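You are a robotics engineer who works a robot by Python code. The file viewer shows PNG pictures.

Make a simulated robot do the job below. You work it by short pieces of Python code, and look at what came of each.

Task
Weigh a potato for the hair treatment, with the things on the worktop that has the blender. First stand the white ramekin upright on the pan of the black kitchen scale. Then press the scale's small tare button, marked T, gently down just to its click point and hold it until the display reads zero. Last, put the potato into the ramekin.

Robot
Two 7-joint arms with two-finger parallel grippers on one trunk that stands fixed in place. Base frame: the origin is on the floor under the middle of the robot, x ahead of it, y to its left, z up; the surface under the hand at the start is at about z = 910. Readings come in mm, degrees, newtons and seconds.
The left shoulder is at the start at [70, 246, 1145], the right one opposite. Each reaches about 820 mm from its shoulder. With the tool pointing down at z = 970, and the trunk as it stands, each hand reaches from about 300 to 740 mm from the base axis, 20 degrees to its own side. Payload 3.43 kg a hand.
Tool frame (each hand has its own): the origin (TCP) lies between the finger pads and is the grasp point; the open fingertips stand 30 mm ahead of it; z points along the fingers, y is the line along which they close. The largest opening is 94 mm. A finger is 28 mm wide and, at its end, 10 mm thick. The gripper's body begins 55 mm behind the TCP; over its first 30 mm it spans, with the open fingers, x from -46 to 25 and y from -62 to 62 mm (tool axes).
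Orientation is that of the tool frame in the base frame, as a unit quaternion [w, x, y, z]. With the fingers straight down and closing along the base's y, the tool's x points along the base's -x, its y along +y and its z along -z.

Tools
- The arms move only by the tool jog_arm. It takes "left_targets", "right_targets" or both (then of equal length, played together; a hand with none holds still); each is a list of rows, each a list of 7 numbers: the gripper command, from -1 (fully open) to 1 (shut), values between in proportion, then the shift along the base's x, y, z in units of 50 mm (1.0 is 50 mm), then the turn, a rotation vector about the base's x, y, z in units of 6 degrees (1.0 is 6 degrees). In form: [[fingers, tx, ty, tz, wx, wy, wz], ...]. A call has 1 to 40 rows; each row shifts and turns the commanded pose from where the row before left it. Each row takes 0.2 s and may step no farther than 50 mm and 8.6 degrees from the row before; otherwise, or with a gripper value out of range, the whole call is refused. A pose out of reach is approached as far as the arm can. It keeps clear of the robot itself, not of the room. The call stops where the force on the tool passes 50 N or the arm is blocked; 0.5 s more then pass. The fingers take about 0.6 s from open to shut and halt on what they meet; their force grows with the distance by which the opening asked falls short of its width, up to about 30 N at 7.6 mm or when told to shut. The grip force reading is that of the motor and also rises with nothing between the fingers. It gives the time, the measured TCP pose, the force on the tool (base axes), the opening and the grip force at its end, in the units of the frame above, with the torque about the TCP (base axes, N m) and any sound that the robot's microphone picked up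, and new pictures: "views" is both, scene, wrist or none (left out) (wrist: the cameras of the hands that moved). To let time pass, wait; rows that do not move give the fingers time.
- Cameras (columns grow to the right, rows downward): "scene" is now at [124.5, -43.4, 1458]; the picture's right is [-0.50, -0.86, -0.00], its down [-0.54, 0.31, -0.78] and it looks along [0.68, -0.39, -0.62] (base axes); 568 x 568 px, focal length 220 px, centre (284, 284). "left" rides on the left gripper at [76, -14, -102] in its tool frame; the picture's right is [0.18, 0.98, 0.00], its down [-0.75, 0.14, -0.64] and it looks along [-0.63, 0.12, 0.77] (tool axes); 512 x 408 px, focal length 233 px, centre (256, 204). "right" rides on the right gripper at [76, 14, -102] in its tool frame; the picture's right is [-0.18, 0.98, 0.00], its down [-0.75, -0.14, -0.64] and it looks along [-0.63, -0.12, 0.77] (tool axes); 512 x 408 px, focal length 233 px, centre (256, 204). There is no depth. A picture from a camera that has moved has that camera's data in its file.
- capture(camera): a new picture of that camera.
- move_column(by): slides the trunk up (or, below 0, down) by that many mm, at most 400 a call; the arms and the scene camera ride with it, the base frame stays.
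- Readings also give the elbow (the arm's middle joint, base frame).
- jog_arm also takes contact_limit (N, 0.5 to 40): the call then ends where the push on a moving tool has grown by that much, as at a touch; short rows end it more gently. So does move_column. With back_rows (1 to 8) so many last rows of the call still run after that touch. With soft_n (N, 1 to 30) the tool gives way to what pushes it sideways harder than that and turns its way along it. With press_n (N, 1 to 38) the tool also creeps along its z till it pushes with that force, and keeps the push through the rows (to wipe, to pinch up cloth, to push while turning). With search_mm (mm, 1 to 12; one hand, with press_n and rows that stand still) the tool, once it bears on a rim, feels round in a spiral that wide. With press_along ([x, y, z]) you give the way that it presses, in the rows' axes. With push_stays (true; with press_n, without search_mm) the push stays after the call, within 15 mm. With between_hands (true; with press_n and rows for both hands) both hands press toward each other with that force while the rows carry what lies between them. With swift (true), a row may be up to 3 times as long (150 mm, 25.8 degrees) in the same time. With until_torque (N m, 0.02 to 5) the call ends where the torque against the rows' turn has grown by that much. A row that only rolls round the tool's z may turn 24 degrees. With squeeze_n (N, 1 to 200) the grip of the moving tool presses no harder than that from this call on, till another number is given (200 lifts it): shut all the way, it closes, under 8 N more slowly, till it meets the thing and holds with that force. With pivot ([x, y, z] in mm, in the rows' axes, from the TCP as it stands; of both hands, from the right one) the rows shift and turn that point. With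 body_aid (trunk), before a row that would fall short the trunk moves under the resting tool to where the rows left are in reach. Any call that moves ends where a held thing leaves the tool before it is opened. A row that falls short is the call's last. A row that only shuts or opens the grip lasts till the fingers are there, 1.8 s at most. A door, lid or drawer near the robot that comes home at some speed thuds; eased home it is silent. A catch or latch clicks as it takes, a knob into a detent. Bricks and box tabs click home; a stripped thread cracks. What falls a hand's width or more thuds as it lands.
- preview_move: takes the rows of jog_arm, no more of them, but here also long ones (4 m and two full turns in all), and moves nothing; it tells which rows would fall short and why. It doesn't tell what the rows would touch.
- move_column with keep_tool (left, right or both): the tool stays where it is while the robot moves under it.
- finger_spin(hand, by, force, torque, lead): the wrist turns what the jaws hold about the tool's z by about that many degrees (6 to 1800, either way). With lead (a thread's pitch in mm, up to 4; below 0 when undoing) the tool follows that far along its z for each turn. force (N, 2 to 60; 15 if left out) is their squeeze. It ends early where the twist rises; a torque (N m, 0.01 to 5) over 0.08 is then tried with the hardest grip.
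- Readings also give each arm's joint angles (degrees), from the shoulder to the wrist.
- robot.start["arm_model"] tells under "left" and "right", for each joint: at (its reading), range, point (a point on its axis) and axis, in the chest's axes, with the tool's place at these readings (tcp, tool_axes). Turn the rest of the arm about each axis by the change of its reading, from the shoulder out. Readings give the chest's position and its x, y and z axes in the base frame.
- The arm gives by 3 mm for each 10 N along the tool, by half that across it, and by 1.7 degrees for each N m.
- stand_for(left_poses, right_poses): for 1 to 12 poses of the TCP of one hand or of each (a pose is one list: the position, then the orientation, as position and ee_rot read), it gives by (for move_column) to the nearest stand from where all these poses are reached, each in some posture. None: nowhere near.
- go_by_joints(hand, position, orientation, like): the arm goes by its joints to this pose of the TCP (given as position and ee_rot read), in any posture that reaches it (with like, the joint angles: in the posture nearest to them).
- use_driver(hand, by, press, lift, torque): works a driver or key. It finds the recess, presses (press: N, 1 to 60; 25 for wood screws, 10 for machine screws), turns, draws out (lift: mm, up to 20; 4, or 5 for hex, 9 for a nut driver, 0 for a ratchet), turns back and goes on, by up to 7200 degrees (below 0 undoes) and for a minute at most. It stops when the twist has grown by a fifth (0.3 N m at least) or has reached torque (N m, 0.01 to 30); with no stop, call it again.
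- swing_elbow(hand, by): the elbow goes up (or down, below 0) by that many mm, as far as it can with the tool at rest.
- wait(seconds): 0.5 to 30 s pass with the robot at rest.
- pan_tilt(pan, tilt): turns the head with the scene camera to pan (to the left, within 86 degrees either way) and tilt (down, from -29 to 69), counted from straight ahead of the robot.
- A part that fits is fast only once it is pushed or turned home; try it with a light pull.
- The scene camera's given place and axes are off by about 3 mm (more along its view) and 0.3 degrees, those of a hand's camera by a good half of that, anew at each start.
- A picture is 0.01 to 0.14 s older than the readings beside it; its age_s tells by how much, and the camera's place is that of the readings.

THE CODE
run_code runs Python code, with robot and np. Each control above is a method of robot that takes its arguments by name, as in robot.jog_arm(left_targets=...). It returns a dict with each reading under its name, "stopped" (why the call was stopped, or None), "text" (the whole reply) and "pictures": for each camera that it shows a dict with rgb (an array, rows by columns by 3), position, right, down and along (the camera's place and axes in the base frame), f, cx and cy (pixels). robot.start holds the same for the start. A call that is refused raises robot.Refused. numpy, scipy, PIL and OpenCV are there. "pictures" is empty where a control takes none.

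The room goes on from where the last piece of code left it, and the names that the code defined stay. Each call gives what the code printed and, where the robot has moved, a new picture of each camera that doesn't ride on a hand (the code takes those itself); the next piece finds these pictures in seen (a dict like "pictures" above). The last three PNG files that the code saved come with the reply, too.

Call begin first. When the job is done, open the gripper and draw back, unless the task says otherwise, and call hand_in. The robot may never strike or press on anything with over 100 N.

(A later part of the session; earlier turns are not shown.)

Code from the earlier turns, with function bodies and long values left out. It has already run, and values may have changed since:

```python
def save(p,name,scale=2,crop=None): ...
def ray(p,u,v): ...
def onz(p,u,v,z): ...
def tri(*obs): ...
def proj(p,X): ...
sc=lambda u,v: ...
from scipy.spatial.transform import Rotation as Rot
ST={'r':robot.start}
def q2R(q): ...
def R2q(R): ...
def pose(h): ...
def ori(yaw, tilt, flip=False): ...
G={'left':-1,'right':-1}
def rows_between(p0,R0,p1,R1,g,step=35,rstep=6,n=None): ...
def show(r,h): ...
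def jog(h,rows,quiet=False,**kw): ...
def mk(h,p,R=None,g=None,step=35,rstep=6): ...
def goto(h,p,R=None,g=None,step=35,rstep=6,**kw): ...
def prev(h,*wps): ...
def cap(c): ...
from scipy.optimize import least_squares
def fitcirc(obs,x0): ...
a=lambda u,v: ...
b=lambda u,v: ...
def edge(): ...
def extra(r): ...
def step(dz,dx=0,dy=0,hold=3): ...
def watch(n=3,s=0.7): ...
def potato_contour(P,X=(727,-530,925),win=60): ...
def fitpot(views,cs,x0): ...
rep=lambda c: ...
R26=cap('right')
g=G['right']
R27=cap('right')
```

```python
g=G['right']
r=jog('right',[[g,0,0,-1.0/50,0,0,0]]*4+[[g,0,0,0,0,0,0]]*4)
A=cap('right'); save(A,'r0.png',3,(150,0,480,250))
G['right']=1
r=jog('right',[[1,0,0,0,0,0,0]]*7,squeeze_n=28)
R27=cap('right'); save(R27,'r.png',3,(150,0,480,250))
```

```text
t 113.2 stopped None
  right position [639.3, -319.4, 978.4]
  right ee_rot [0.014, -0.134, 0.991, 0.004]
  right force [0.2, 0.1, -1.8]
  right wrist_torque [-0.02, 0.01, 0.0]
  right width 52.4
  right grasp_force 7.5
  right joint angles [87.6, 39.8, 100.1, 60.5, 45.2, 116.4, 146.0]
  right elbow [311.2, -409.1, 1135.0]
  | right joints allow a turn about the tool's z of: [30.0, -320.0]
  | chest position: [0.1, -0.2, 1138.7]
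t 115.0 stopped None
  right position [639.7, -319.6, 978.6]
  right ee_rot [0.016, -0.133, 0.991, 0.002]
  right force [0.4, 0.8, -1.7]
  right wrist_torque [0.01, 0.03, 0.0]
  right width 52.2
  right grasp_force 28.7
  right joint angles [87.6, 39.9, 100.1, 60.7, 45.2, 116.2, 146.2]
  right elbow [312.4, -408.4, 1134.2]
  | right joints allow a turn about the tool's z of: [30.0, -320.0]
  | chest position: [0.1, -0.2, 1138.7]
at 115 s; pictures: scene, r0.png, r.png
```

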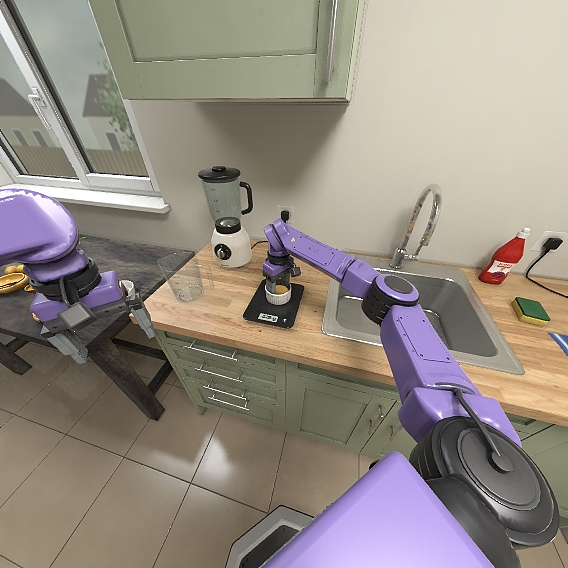

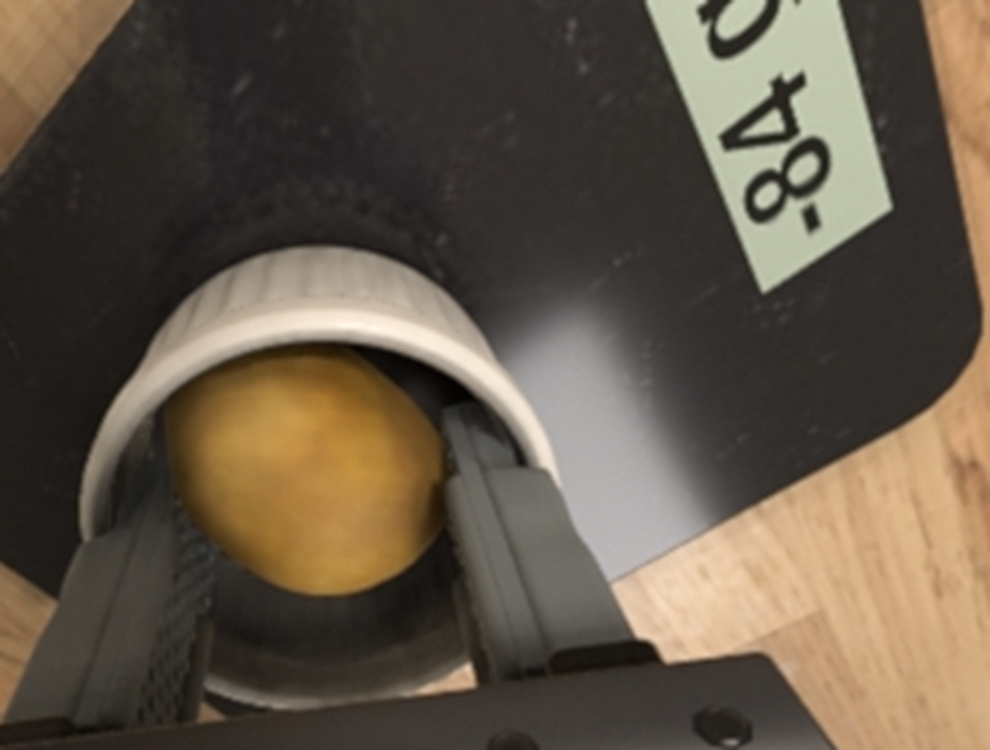

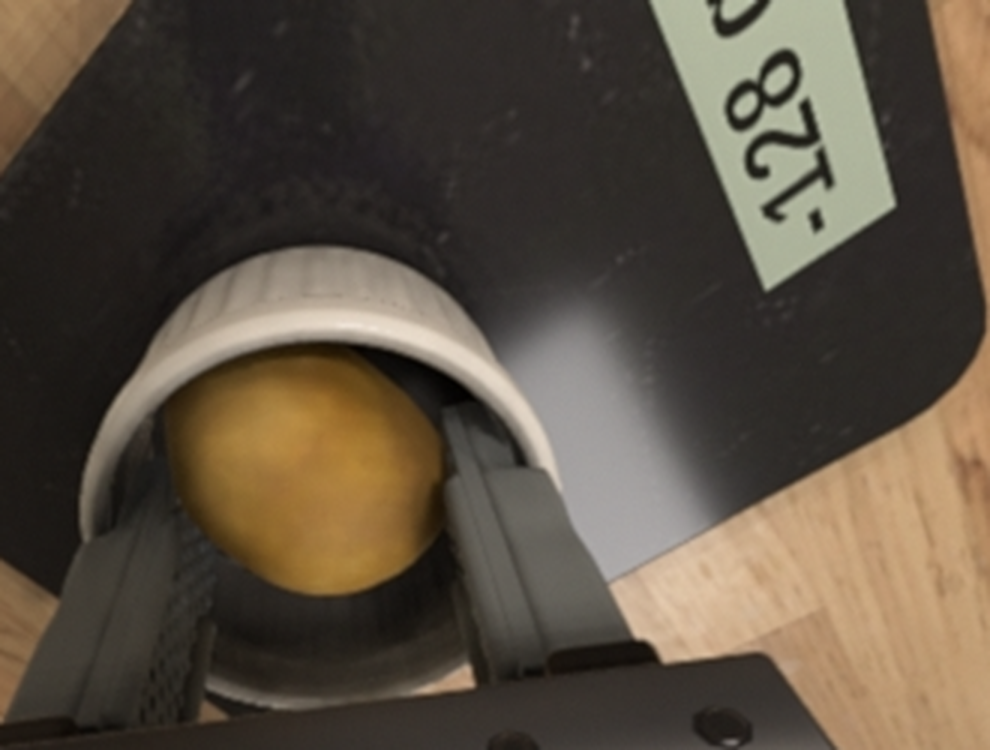

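```python
g=G['right']=1-2*53.4/94
r=jog('right',[[1,0,0,-0.5/50,0,0,0]]+[[g,0,0,0,0,0,0]]*7)
A=cap('right'); save(A,'r0.png',3,(150,0,480,250))
r=jog('right',[[g,0,0,1.0/50,0,0,0]]*3+[[g,0,0,0,0,0,0]]*5)
R27=cap('right'); save(R27,'r.png',3,(150,0,480,250))
```

```text
t 117.9 stopped None
  right position [639.3, -319.4, 978.4]
  right ee_rot [0.015, -0.133, 0.991, 0.002]
  right force [-1.4, -0.3, 1.4]
  right wrist_torque [-0.05, 0.01, -0.03]
  right width 53.3
  right grasp_force 0.0
  right joint angles [87.5, 39.8, 100.1, 60.6, 45.2, 116.3, 146.1]
  right elbow [313.2, -410.9, 1134.6]
  | right joints allow a turn about the tool's z of: [30.0, -320.0]
  | chest position: [-0.3, -0.1, 1138.7]
t 120.8 stopped None
  right position [639.4, -321.3, 980.6]
  right ee_rot [0.016, -0.133, 0.991, 0.002]
  right force [-0.8, -0.1, -1.6]
  right wrist_torque [-0.01, 0.01, -0.03]
  right width 53.3
  right grasp_force 0.0
  right joint angles [87.9, 39.9, 100.0, 60.8, 45.2, 116.5, 146.1]
  right elbow [312.8, -409.8, 1136.2]
  | right joints allow a turn about the tool's z of: [30.0, -320.0]
  | chest position: [0.1, -0.3, 1138.7]
at 121 s; pictures: scene, r0.png, r.png
```

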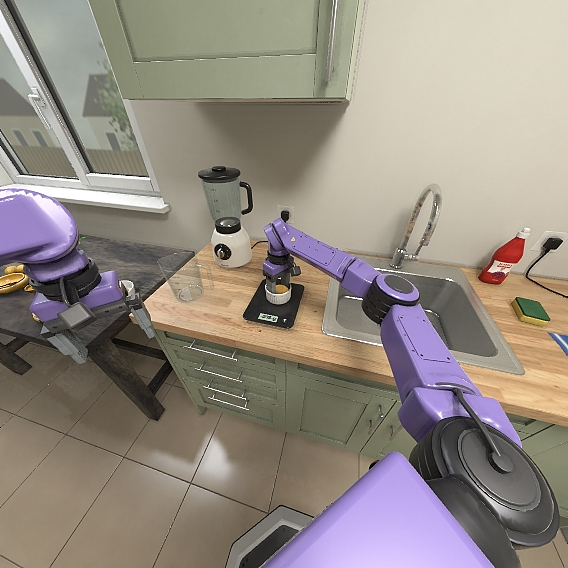

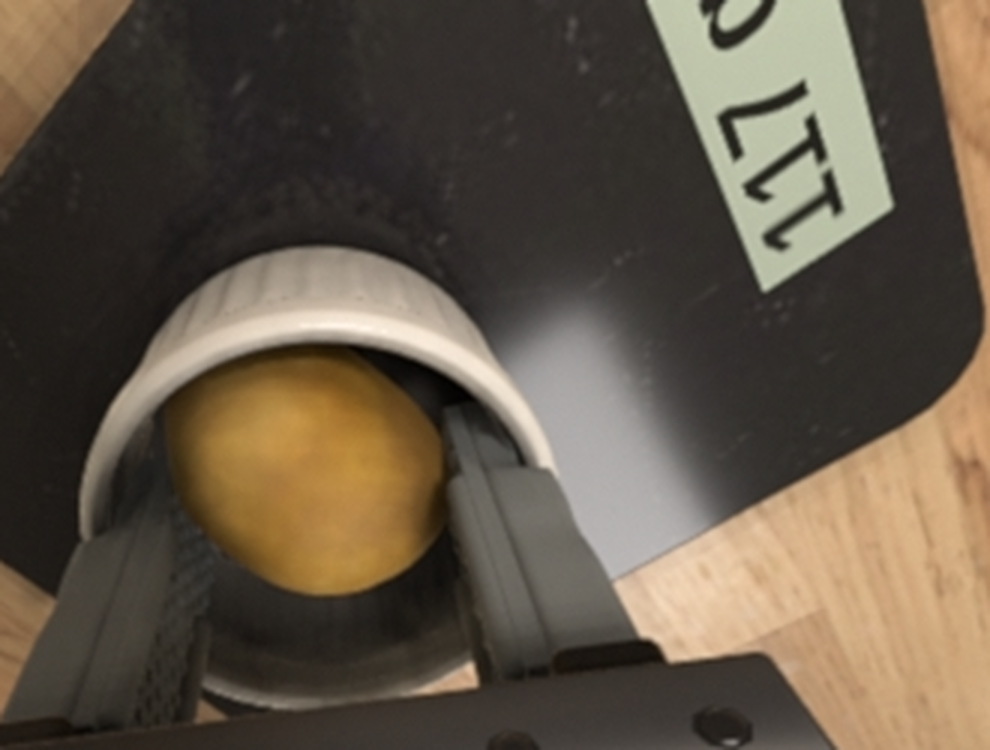

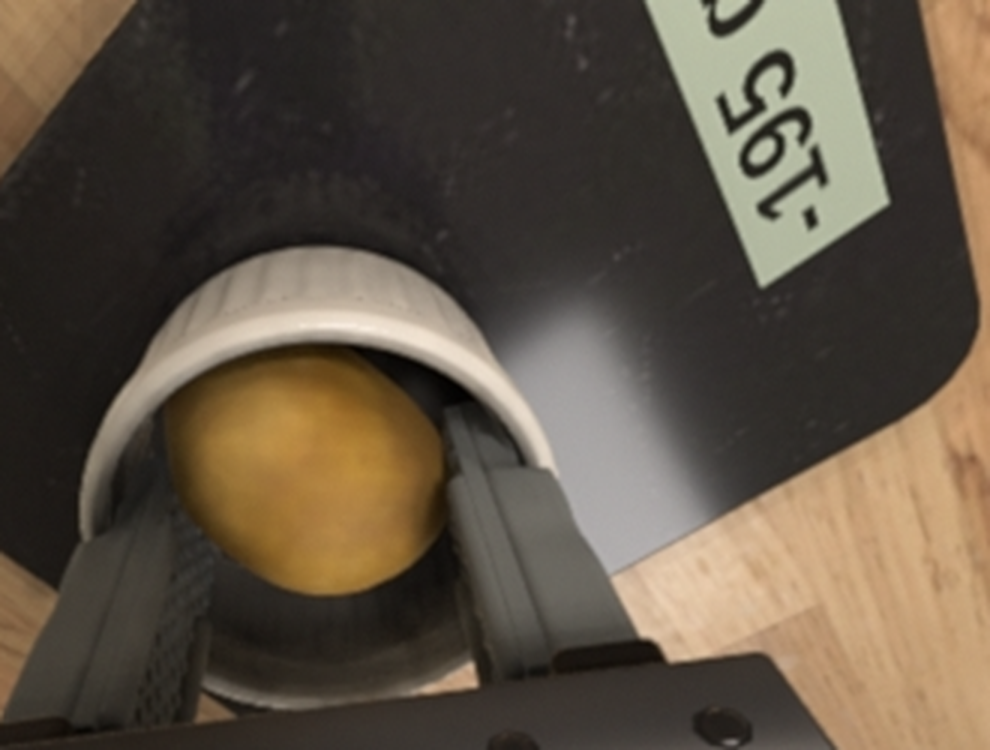

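```python
g=G['right']
r=jog('right',[[g,0,0,-1.0/50,0,0,0]]*2+[[g,0,0,-0.5/50,0,0,0]]+[[g,0,0,0,0,0,0]]*2,quiet=True)
G['right']=1
r=jog('right',[[1,0,0,0,0,0,0]]*6,squeeze_n=200)
A=cap('right'); save(A,'r0.png',3,(150,0,480,250))
r=jog('right',[[1,0,0,1.0/50,0,0,0]]*2+[[1,0,0,0,0,0,0]]*3,quiet=True)
r=robot.wait(seconds=5); ST['r']=r; show(r,'right'); print(r['right_mean force'])
R27=cap('right'); save(R27,'r.png',3,(150,0,480,250))
```

```text
t 125.5 stopped None
  right position [638.9, -321.1, 979.7]
  right ee_rot [0.014, -0.133, 0.991, 0.003]
  right force [-0.8, -1.1, 0.4]
  right wrist_torque [-0.04, 0.01, 0.0]
  right width 52.5
  right grasp_force 28.0
  right joint angles [87.7, 39.9, 99.9, 60.8, 45.3, 116.4, 146.3]
  right elbow [312.0, -413.9, 1135.6]
  | right joints allow a turn about the tool's z of: [30.0, -320.0]
  | chest position: [0.2, -0.3, 1138.7]
t 131.5 stopped None
  right position [639.3, -319.1, 980.2]
  right ee_rot [0.015, -0.133, 0.991, 0.003]
  right force [0.2, -0.6, -3.1]
  right wrist_torque [0.01, -0.01, 0.0]
  right width 52.5
  right grasp_force 27.7
  right joint angles [87.9, 39.9, 99.9, 60.8, 45.3, 116.6, 146.2]
  right elbow [312.0, -413.9, 1135.6]
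  | chest position: [0.2, -0.3, 1138.7]
[0.01, -0.03, -2.65]
at 132 s; pictures: scene, r0.png, r.png
```

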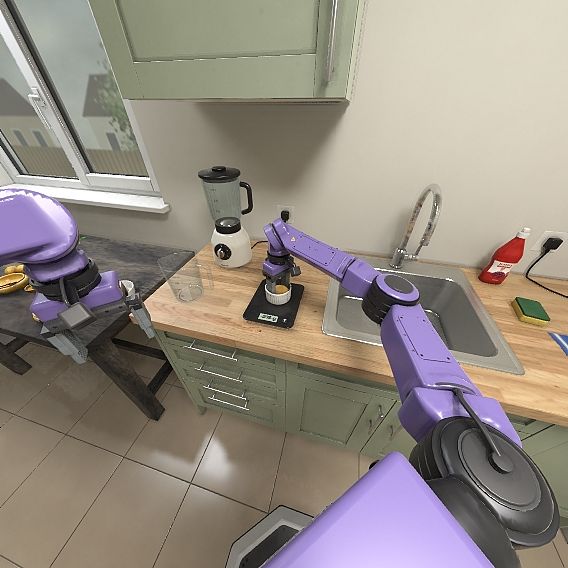

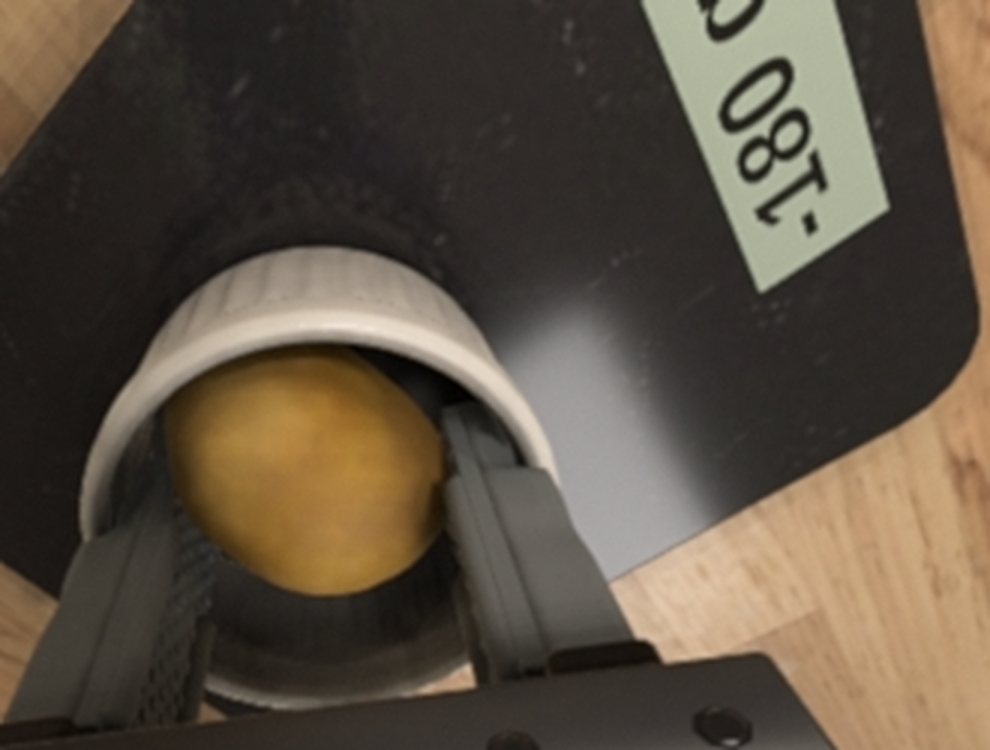

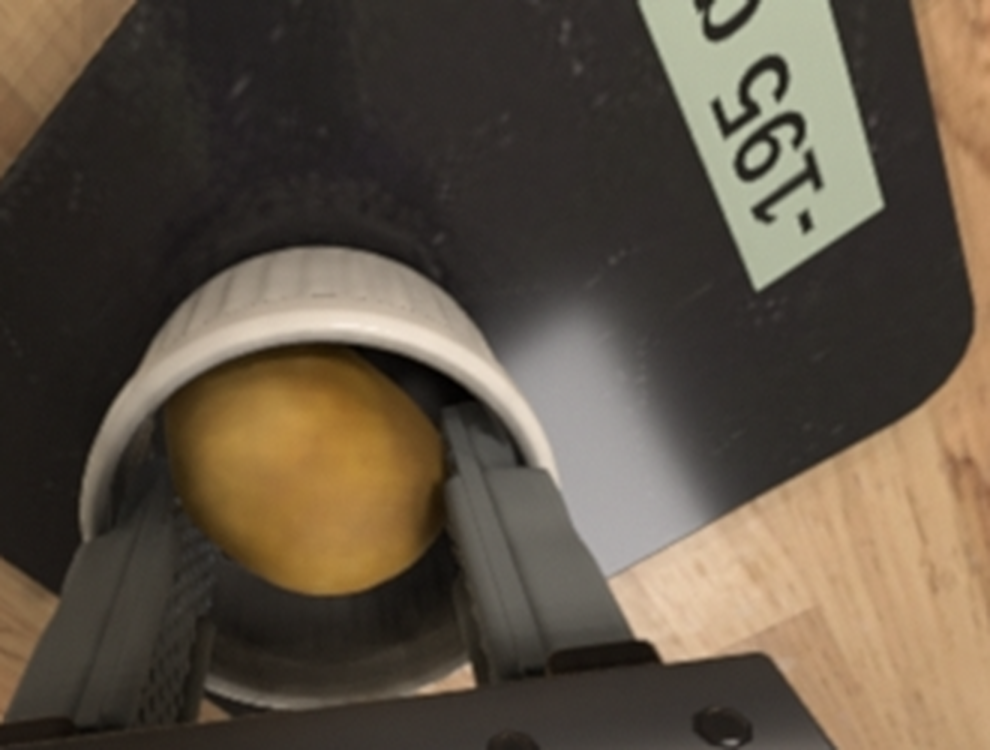

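```python
r=jog('right',[[1,0,0,-0.8/50,0,0,0]]*3+[[1,0,0,0,0,0,0]]*4); print(r['right_mean force'])
AM=robot.start['arm_model']
def fk(h,q,chest=None):
    m=AM[h]; pts=[np.array(p,float) for p in m['point']]; ax=[np.array(a,float) for a in m['axis']]
    R=np.eye(3); t=np.zeros(3); out=[]
    for i in range(7):
        out.append(R@pts[i]+t)
        Ri=Rot.from_rotvec(ax[i]/np.linalg.norm(ax[i])*np.radians(q[i]-m['at'][i])).as_matrix()
        t=t+R@(pts[i]-Ri@pts[i]); R=R@Ri
    c=np.array(ST['r']['chest position'] if chest is None else chest)
    return R@np.array(m['tcp'])+t+c, Rot.from_matrix(R@np.array(m['tool_axes']).T), np.array(out)+c
print(fk('left',r['left_joint angles'])[0],r['left_position'],fk('right',r['right_joint angles'])[0],r['right_position'])
def ik(h,p,R,q0,w=0.0):
    rg=np.array(AM[h]['range'])
    def f(q):
        P,Q,_=fk(h,q); return np.r_[P-p,np.degrees((Q*R.inv()).as_rotvec())*3,w*(q-q0)]
    s=least_squares(f,np.clip(q0,rg[:,0]+1.1,rg[:,1]-1.1),bounds=(rg[:,0]+1,rg[:,1]-1),max_nfev=80); return s.x,np.linalg.norm(s.fun[:6])
C=np.array([639.8,-319.8,957.])
def lpose(yaw,t,ax=12,z=958):
    R=ori(yaw,t,True); u=-np.array([np.cos(np.radians(yaw)),np.sin(np.radians(yaw)),0])
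    tip=np.r_[C[:2],z]+ax*u
    return tip-R.apply([0,0,30]),R
for yaw in (-45,-55,-65,-75):
    for t_ in (68,74):
        p,R=lpose(yaw,t_); print(yaw,t_,p,robot.stand_for(left_poses=[list(map(float,p))+R2q(R)])['text'])
```

```text
t 133.0 stopped None
  right position [638.1, -320.2, 978.6]
  right ee_rot [0.014, -0.133, 0.991, 0.002]
  right force [1.0, -0.3, -3.2]
  right wrist_torque [0.02, 0.02, 0.03]
  right width 52.5
  right grasp_force 27.7
  right joint angles [87.7, 39.9, 99.9, 60.7, 45.4, 116.3, 146.2]
  right elbow [311.8, -409.4, 1134.9]
  | right joints allow a turn about the tool's z of: [30.0, -320.0]
  | chest position: [0.1, -0.3, 1138.7]
[0.04, -0.25, -2.0]
[ 481.7   90.8 1151.4] [480.6, 89.5, 1150.5] [ 638.5 -320.   979.2] [638.1, -320.2, 978.6]
-45 68 [ 611.6 -291.6  969.2] by: -100.0
-45 74 [ 610.9 -290.9  966.3] by: -100.0
-55 68 [ 617.  -287.2  969.2] by: -100.0
-55 74 [ 616.4 -286.3  966.3] by: -100.0
-65 68 [ 623.  -283.7  969.2] by: None
-65 74 [ 622.5 -282.8  966.3] by: None
-75 68 [ 629.5 -281.3  969.2] by: None
-75 74 [ 629.2 -280.4  966.3] by: None
at 133 s; pictures: scene
```

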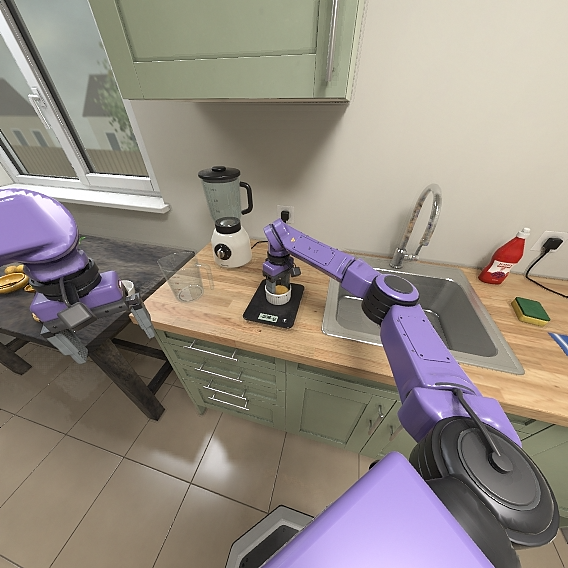

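```python
r=jog('right',[[1,0,0,-0.8/50,0,0,0]]*1+[[1,0,0,0,0,0,0]]*4,quiet=True); print(r['right_position'],r['right_mean force'])
rng=np.random.default_rng(0)
qL=np.array(r['left_joint angles'])
def sols(p,R,n=10):
    out=[]
    for k in range(n):
        q0=np.array([rng.uniform(50,130),-15,rng.uniform(30,140),40,rng.uniform(-160,160),rng.uniform(-120,120),rng.uniform(-160,160)])
        q,e=ik('left',p,R,q0); out.append((e,q))
    return sorted(out,key=lambda a:a[0])
for yaw,t_ in ((-45,72),(-52,72),(-60,72),(-66,72)):
    p,R=lpose(yaw,t_); print(yaw,t_)
    for e,q in sols(p,R)[:5]: print('  ',round(e,1),q,fk('left',q)[2][3])
```

```text
[638.0, -320.2, 978.6] [-0.1, -0.14, 0.06]
-45 72
   0.0 [ 70.5 -17.7  96.9  48.8   8.1  29.6  48.2] [ 322.4  130.2 1053.1]
   0.0 [ 92.3 -21.9  60.4  48.8  12.2  23.   95.9] [ 329.1  114.6 1134.4]
   0.0 [ 83.6 -18.6  75.5  48.8  11.9  25.9  74.8] [ 332.5  127.  1101.5]
   0.0 [  81.7  -18.2   78.6   48.8 -155.   -26.4  -95.9] [ 332.1  128.6 1094.5]
   0.0 [ 80.5 -17.9  80.5  48.8  11.3  26.8  68.3] [ 331.7  129.4 1090.1]
-52 72
   0.0 [ 95.3 -21.9  53.5  47.4  -2.8  11.6 121.9] [ 329.8  116.1 1145.1]
   0.0 [ 66.1 -17.  106.5  47.5  27.   23.9  19.8] [ 318.6  134.6 1037.6]
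   0.0 [ 78.2 -15.8  85.1  47.5  27.1  17.4  49.6] [ 334.   139.2 1080.9]
   0.0 [  84.5  -16.9   74.    47.4 -150.9  -14.4 -102.5] [ 336.4  134.9 1104.9]
   0.0 [ 85.8 -17.3  71.5  47.5  20.   13.9  75.5] [ 336.3  133.4 1109.9]
-60 72
   0.0 [ 93.4 -21.1  53.1  42.4  80.   -6.3  43.9] [ 331.8  120.  1136.6]
   0.0 [ 86.2 -17.4  69.4  42.4 128.9   3.  -28.6] [ 336.4  133.5 1110.5]
   0.0 [ 94.3 -21.8  50.9  42.4  84.4  -7.4  42.7] [ 330.7  117.6 1139.7]
   0.0 [ 83.7 -16.6  74.7  42.4 105.4   5.3 -12.4] [ 336.5  136.4 1101.3]
   0.0 [ 63.9 -18.3 115.7  42.4  58.3  24.3 -22.9] [ 314.5  130.  1032.8]
-66 72
   0.0 [ 78.8 -17.7  85.   35.1 -37.  -16.9 127.6] [ 330.9  130.2 1084.3]
   0.0 [ 76.4 -17.6  91.1  35.1 -48.5 -18.6 133.2] [ 329.2  130.4 1076.3]
   0.0 [  88.4  -20.6   59.9   35.1 -163.    15.1  -94.8] [ 331.2  120.6 1116.5]
   0.0 [ 72.9 -17.9  99.7  35.1 106.9  21.5 -52. ] [ 325.8  129.5 1065.1]
   0.0 [ 83.3 -18.5  73.5  35.1 161.9  14.8 -74.5] [ 332.4  127.5 1099.5]
at 135 s; pictures: scene
```

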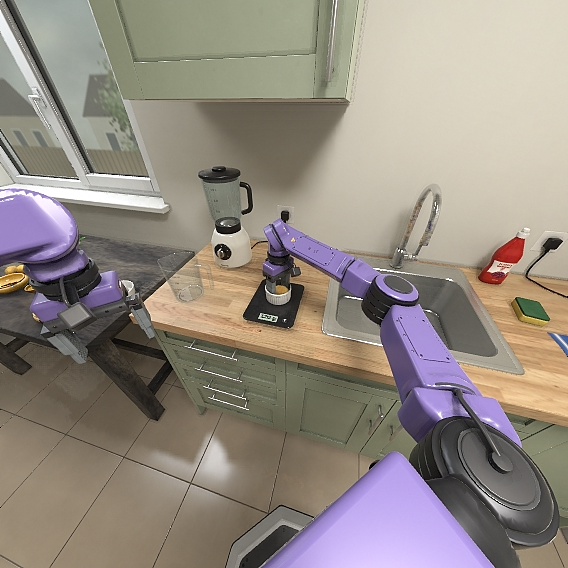

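```python
pL,RL=lpose(-45,68,ax=16,z=960); print(pL)
qf,e=ik('left',pL,RL,np.array([83,-18,76,49,12,26,75.]),w=0.01); print(qf,e)
p1=np.array([540,-130,1090.])
q1,e=ik('left',p1,RL,qf,w=0.01); print(q1,e)
for s in np.linspace(0,1,7):
    P,Q,J=fk('left',qL+(q1-qL)*s); print(round(s,2),P,'tip',P+Q.apply([0,0,30]),'wrist',J[5],'elbow',J[3])
```

```text
[ 608.8 -288.8  971.2]
[ 87.6 -18.8  72.7  49.8  25.8  26.7  66.9] 0.002736254127112068
[107.9  19.7  76.3 105.   25.4  42.8  68. ] 0.002428715841683846
0.0 [ 481.3   91.  1151.4] tip [ 481.4   91.  1121.4] wrist [ 481.1   91.  1341.4] elbow [ 226.2  306.9 1376.5]
0.17 [ 469.1   -7.8 1124.4] tip [ 467.3  -19.7 1096.9] wrist [ 480.3   67.8 1298.3] elbow [ 252.9  308.  1356.2]
0.33 [ 464.3  -87.2 1125.9] tip [ 462.9 -108.4 1104.7] wrist [ 473.6   47.1 1260. ] elbow [ 276.9  309.4 1333.1]
0.5 [ 475.  -138.6 1138.9] tip [ 477.1 -165.1 1125. ] wrist [ 462.2   29.2 1227.1] elbow [ 297.9  310.9 1307.4]
0.67 [ 499.3 -159.9 1144.4] tip [ 507.5 -187.4 1135.7] wrist [ 447.8   14.4 1199.7] elbow [ 315.6  312.6 1279.5]
0.83 [ 526.2 -154.7 1129.1] tip [ 541.1 -179.5 1121.4] wrist [ 431.8    2.9 1177.9] elbow [ 329.8  314.6 1249.9]
1.0 [ 540. -130. 1090.] tip [ 559.7 -149.7 1078.8] wrist [ 415.5   -5.4 1161.1] elbow [ 340.4  316.8 1219. ]
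at 135 s; pictures: none, as the robot has not moved
```

```python
r=robot.go_by_joints(hand='left',position=[float(a) for a in p1],orientation=R2q(RL),like=[float(a) for a in q1]); ST['r']=r
show(r,'left'); print(r['right_position'],r['right_force'],r['right_width'])
L3=cap('left'); save(L3,'l.png')
back=pL+np.array([-50,50,22])
prev('left',(back,RL),(pL+[-35,35,0],RL),(pL,RL))
```

```text
t 137.7 stopped None
  left position [540.0, -130.0, 1090.5]
  left ee_rot [0.216, 0.766, -0.318, 0.515]
  left force [-0.5, -0.6, -0.2]
  left wrist_torque [0.0, 0.01, 0.01]
  left width 93.8
  left grasp_force 0.0
  left joint angles [108.1, 19.9, 76.3, 105.2, 25.6, 42.5, 68.2]
  left elbow [340.5, 317.6, 1218.2]
  | chest position: [0.1, -0.2, 1138.4]
[638.0, -320.2, 978.6] [0.8, -0.2, 2.7] 52.5
5 every row is in reach
at 138 s; pictures: scene, l.png
```

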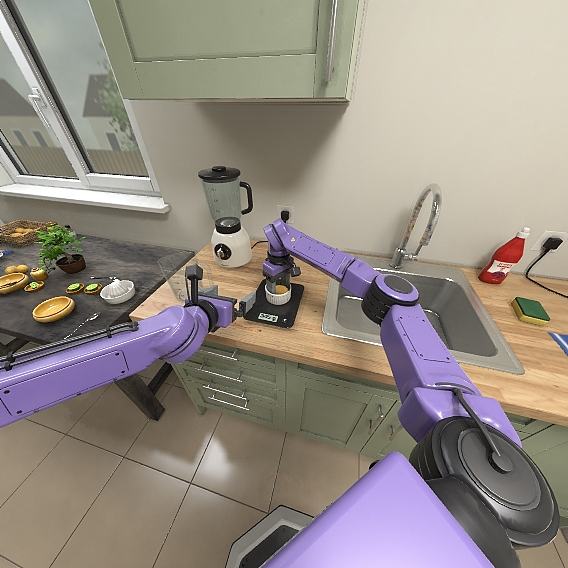

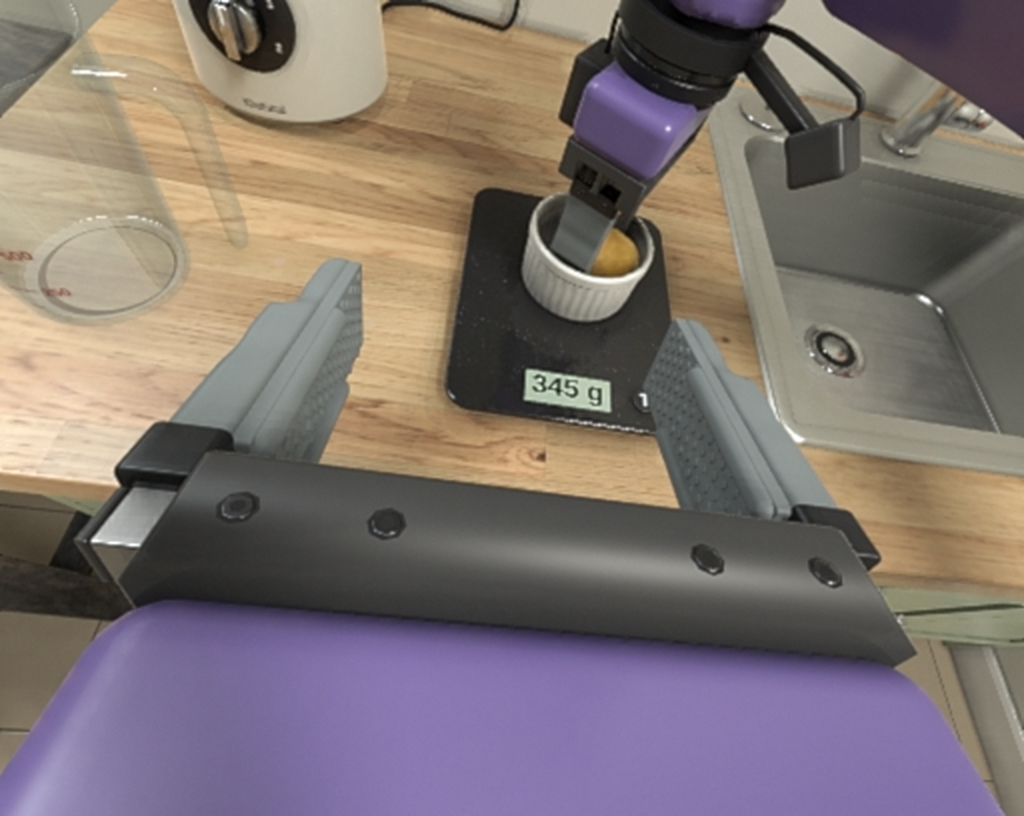

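```python
r=goto('left',back,RL,step=15); print(r['right_position'],r['right_force'])
L4=cap('left'); save(L4,'l.png'); save(L4,'l2.png',6,(170,30,350,190))
```

```text
t 140.2 stopped None
  left position [559.5, -238.8, 993.8]
  left ee_rot [0.21, 0.767, -0.317, 0.517]
  left force [0.3, 0.4, -0.1]
  left wrist_torque [0.02, -0.02, -0.02]
  left width 93.8
  left grasp_force 0.1
  left joint angles [93.2, -3.3, 74.7, 79.7, 13.1, 41.8, 73.2]
  left elbow [356.6, 202.0, 1147.2]
  | left joints allow a turn about the tool's z of: [90.0, -160.0]
  | chest position: [-0.0, -0.3, 1138.4]
[637.9, -320.2, 978.6] [0.1, 0.1, 2.5]
at 140 s; pictures: scene, l.png, l2.png
```

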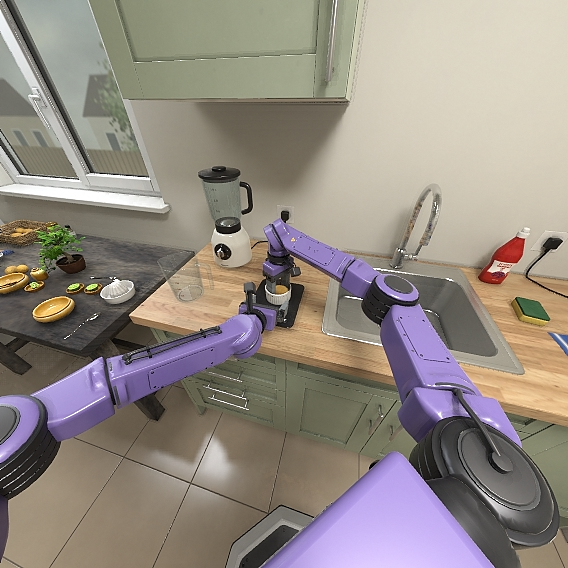

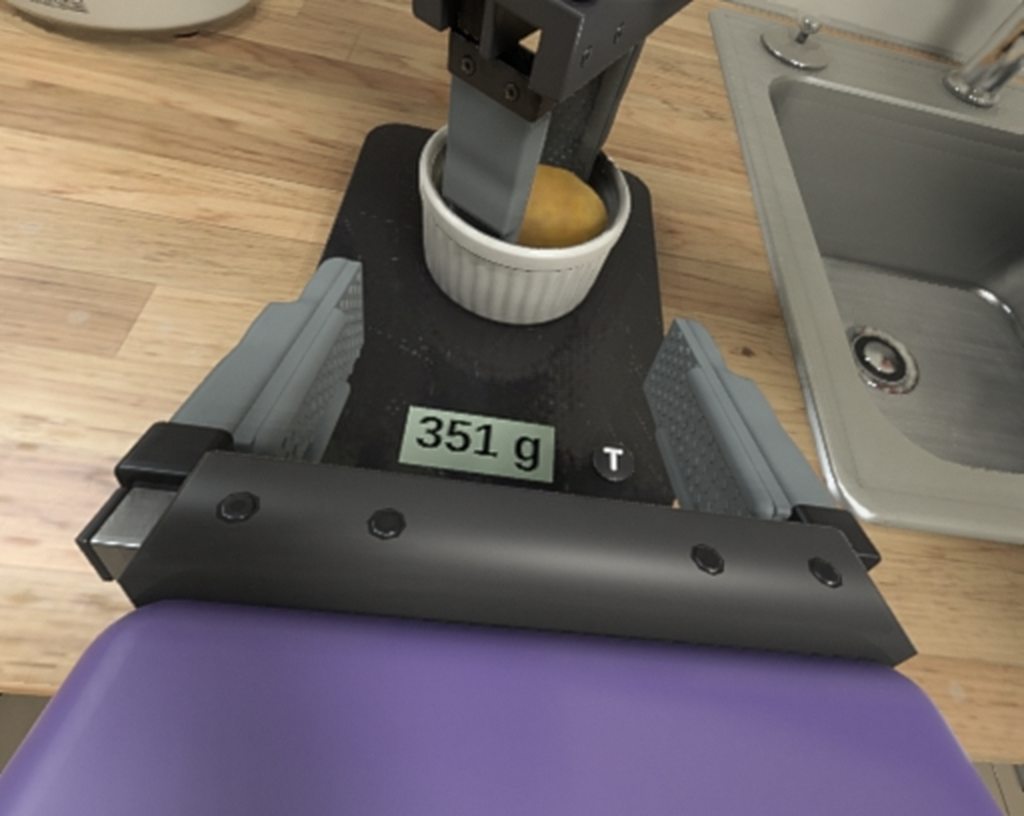

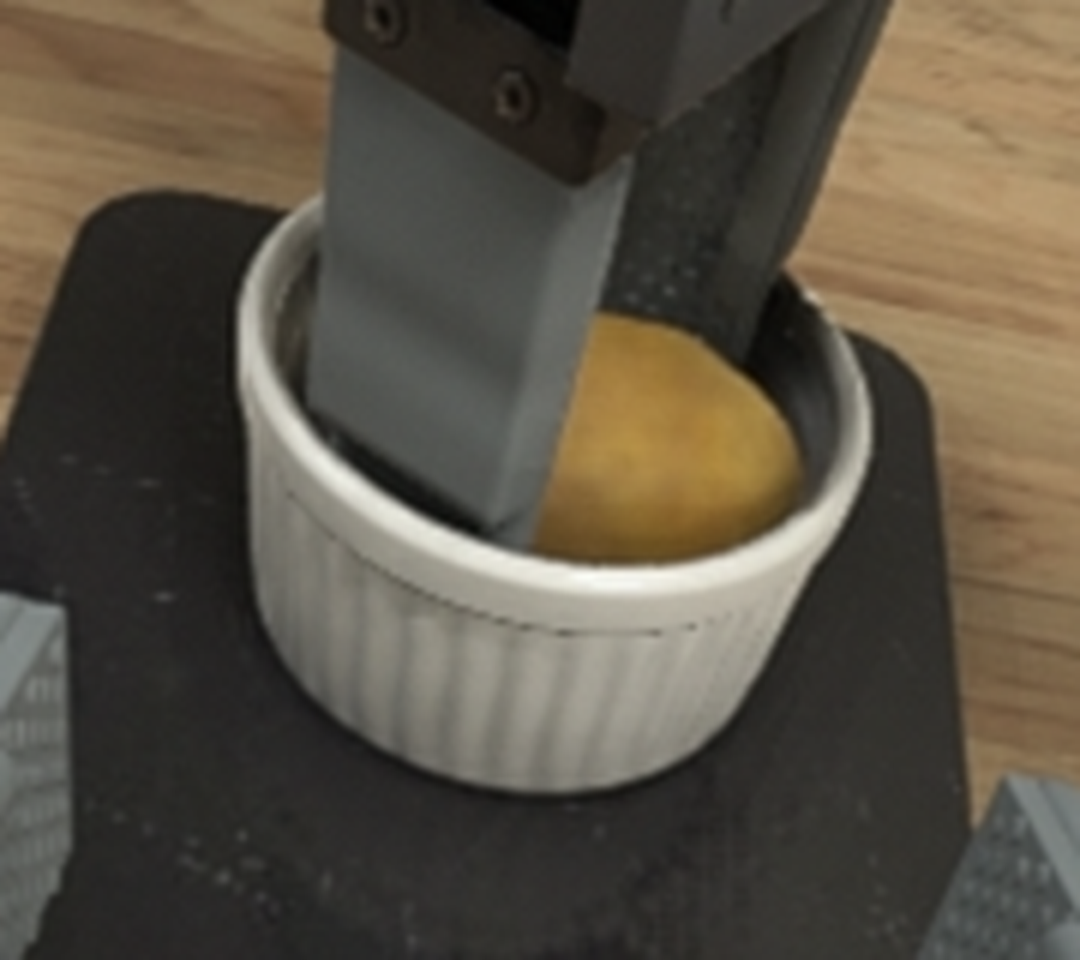

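```python
o8=[(L4,170+u/6,30+v/6) for u,v in [(310,210),(262,275),(255,350),(290,430),(360,500),(470,555),(610,578),(730,560),(815,510),(858,430),(840,350),(800,290)]]
s=least_squares(lambda x:[np.linalg.norm(onz(p,u,v,x[2])[:2]-x[:2])-43.1 for p,u,v in o8],[640,-320,973]); print(s.x,s.fun)
s2=least_squares(lambda x:[np.linalg.norm(onz(p,u,v,973)[:2]-x[:2])-x[2] for p,u,v in o8],[640,-320,43]); print(s2.x)
pr,Rr=pose('right'); print('right tip',pr+Rr.apply([0,0,30]))
print('T',onz(L4,613/2,462/2,932))
C[:2]=(s2.x[:2]+(pr+Rr.apply([0,0,30]))[:2])/2
pL,RL=lpose(-45,68,ax=16,z=960); print(C,pL)
r=goto('left',pL+[-20,20,3],RL,step=8,contact_limit=3); print(r['right_position'],r['right_force'])
L5=cap('left'); save(L5,'l.png',4,(130,40,400,240))
```

```text
[ 637.5 -319.9  975.8] [-0.  -0.4 -0.2  0.1  0.6  0.4 -0.2 -0.5 -0.4  0.3  0.   0.3]
[ 640.  -322.9   44. ]
right tip [ 638.8 -319.8  948.6]
T [ 527.3 -281.6  932. ]
[ 639.4 -321.4  957. ] [ 608.4 -290.4  971.2]
t 142.6 stopped None
  left position [587.4, -270.6, 973.8]
  left ee_rot [0.214, 0.765, -0.316, 0.518]
  left force [0.2, 0.1, 0.5]
  left wrist_torque [0.0, 0.03, 0.0]
  left width 93.8
  left grasp_force 0.1
  left joint angles [88.7, -11.9, 74.2, 63.1, 16.7, 33.5, 71.5]
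  left elbow [348.4, 155.0, 1123.9]
  | left joints allow a turn about the tool's z of: [70.0, -130.0]
  | chest position: [0.1, -0.5, 1138.4]
[637.9, -320.2, 978.6] [0.2, 0.2, 3.8]
at 143 s; pictures: scene, l.png
```

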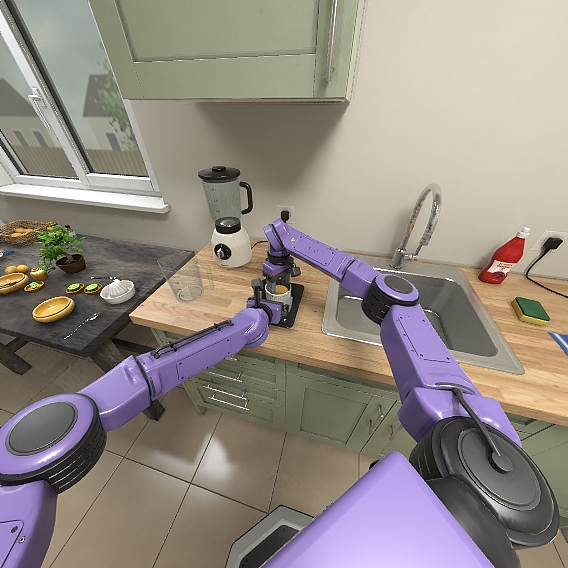

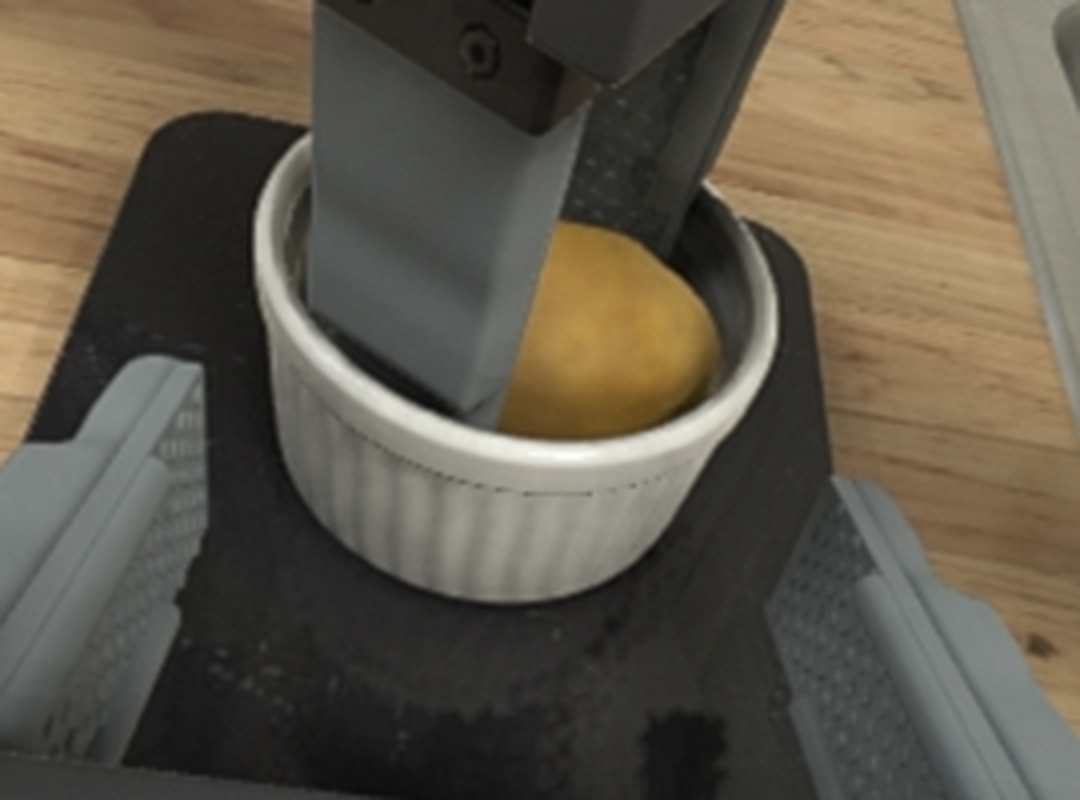

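```python
r=goto('left',pL+[0.5,0.5,0],RL,step=3,contact_limit=3); print(r['right_position'],r['right_force'])
L6=cap('left'); save(L6,'l.png',4,(130,40,400,240))
save(cap('right'),'r.png')
```

```text
t 145.1 stopped None
  left position [610.3, -289.4, 969.9]
  left ee_rot [0.214, 0.765, -0.316, 0.518]
  left force [-0.1, 0.5, -0.7]
  left wrist_torque [0.03, 0.0, -0.03]
  left width 93.8
  left grasp_force 0.1
  left joint angles [87.2, -19.0, 73.0, 49.3, 25.3, 26.5, 66.9]
  left elbow [334.4, 126.3, 1118.1]
  | left joints allow a turn about the tool's z of: [50.0, -100.0]
  | chest position: [-0.0, -0.4, 1138.4]
[637.9, -320.2, 978.6] [0.3, -0.1, 2.8]
at 145 s; pictures: scene, l.png, r.png
```

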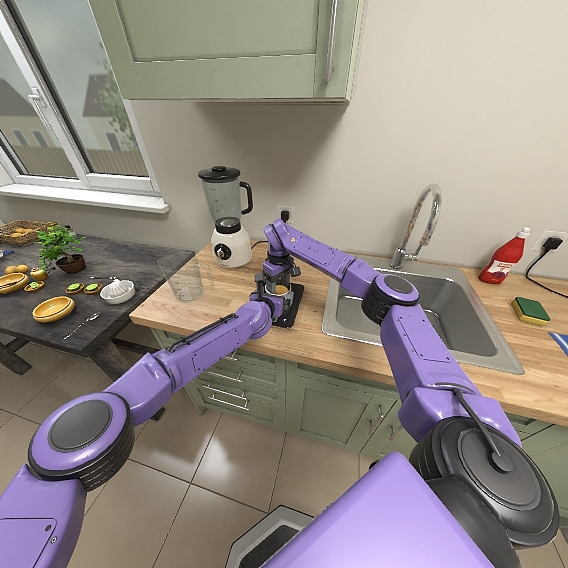

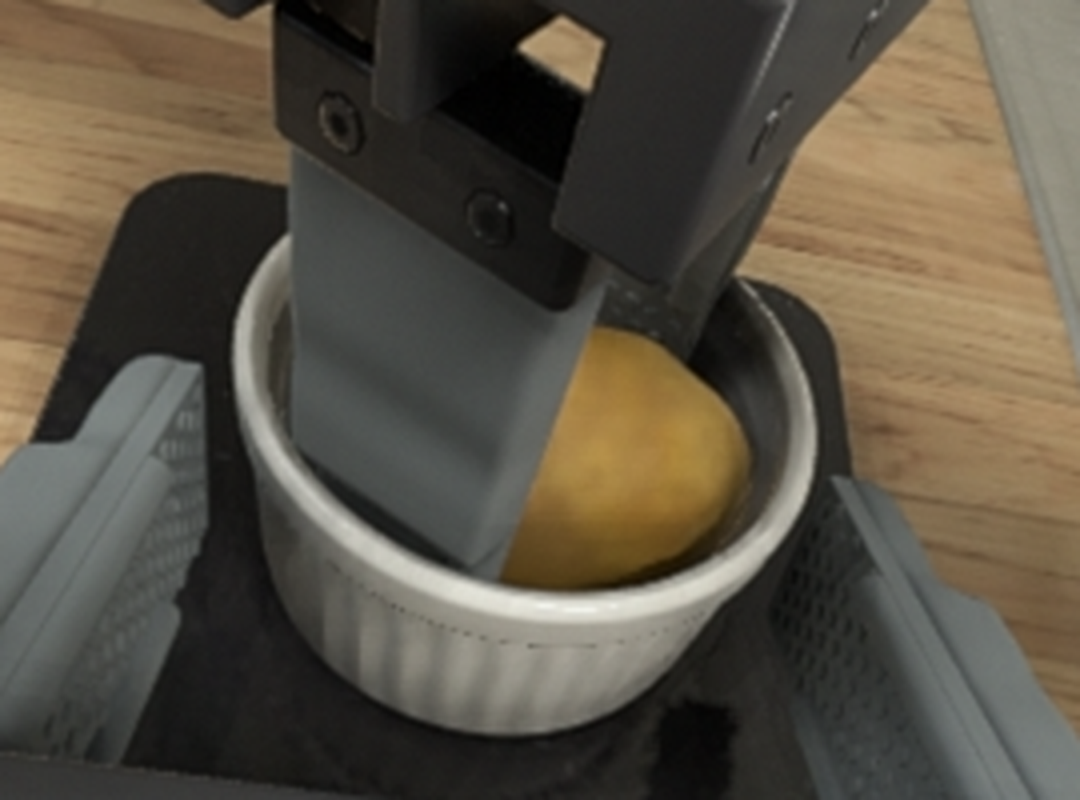

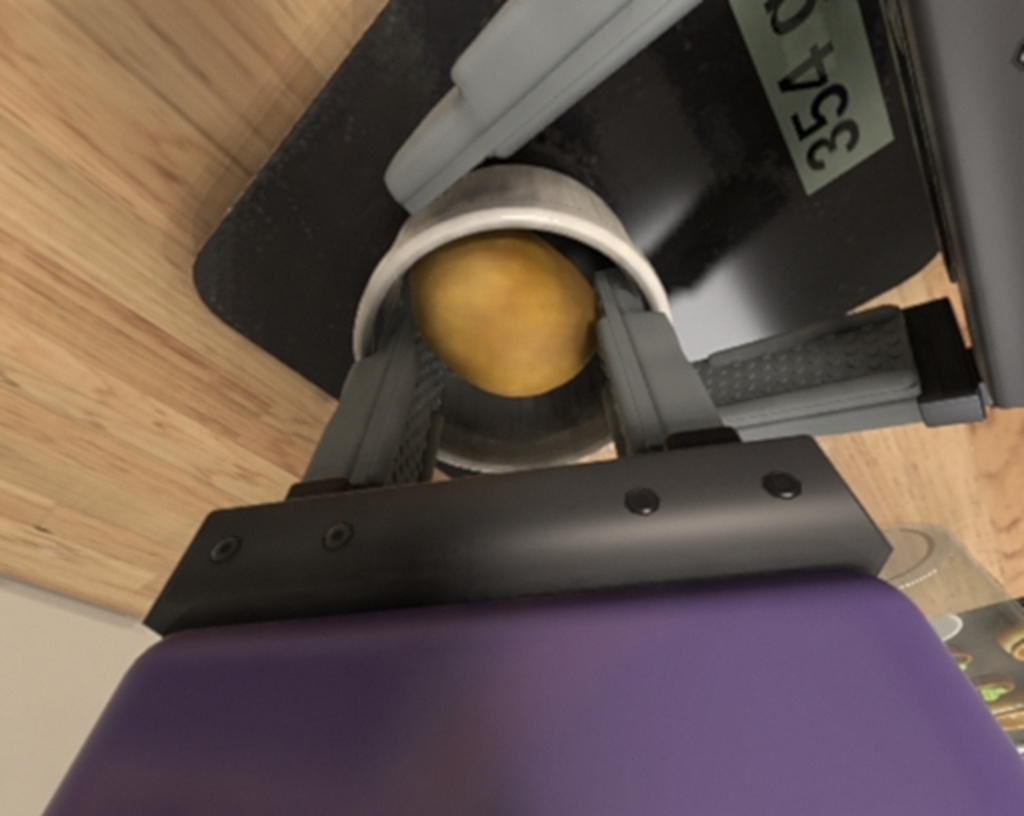

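```python
r=jog('left',[[-1,1.1/50,-1.1/50,0,0,0,0]]*2,contact_limit=3,quiet=True)
G['left']=1
r=jog('left',[[1,0,0,0,0,0,0]]*8,squeeze_n=22); print(r['right_position'],r['right_mean force'],r['left_mean force'])
save(cap('left'),'l.png',4,(130,40,400,240))
save(cap('right'),'r.png')
```

```text
t 147.9 stopped None
  left position [612.2, -293.3, 971.5]
  left ee_rot [0.215, 0.765, -0.317, 0.518]
  left force [-0.5, -3.7, 0.4]
  left wrist_torque [-0.02, 0.0, 0.02]
  left width 86.6
  left grasp_force 18.2
  left joint angles [87.1, -20.0, 72.7, 47.3, 27.3, 25.3, 65.7]
  left elbow [331.2, 123.0, 1112.2]
  | left joints allow a turn about the tool's z of: [260.0, -100.0]
  | chest position: [-0.1, -0.7, 1138.4]
[637.9, -320.1, 978.6] [0.36, 0.88, 2.86] [-0.56, -1.96, -0.17]
at 148 s; pictures: scene, l.png, r.png
```

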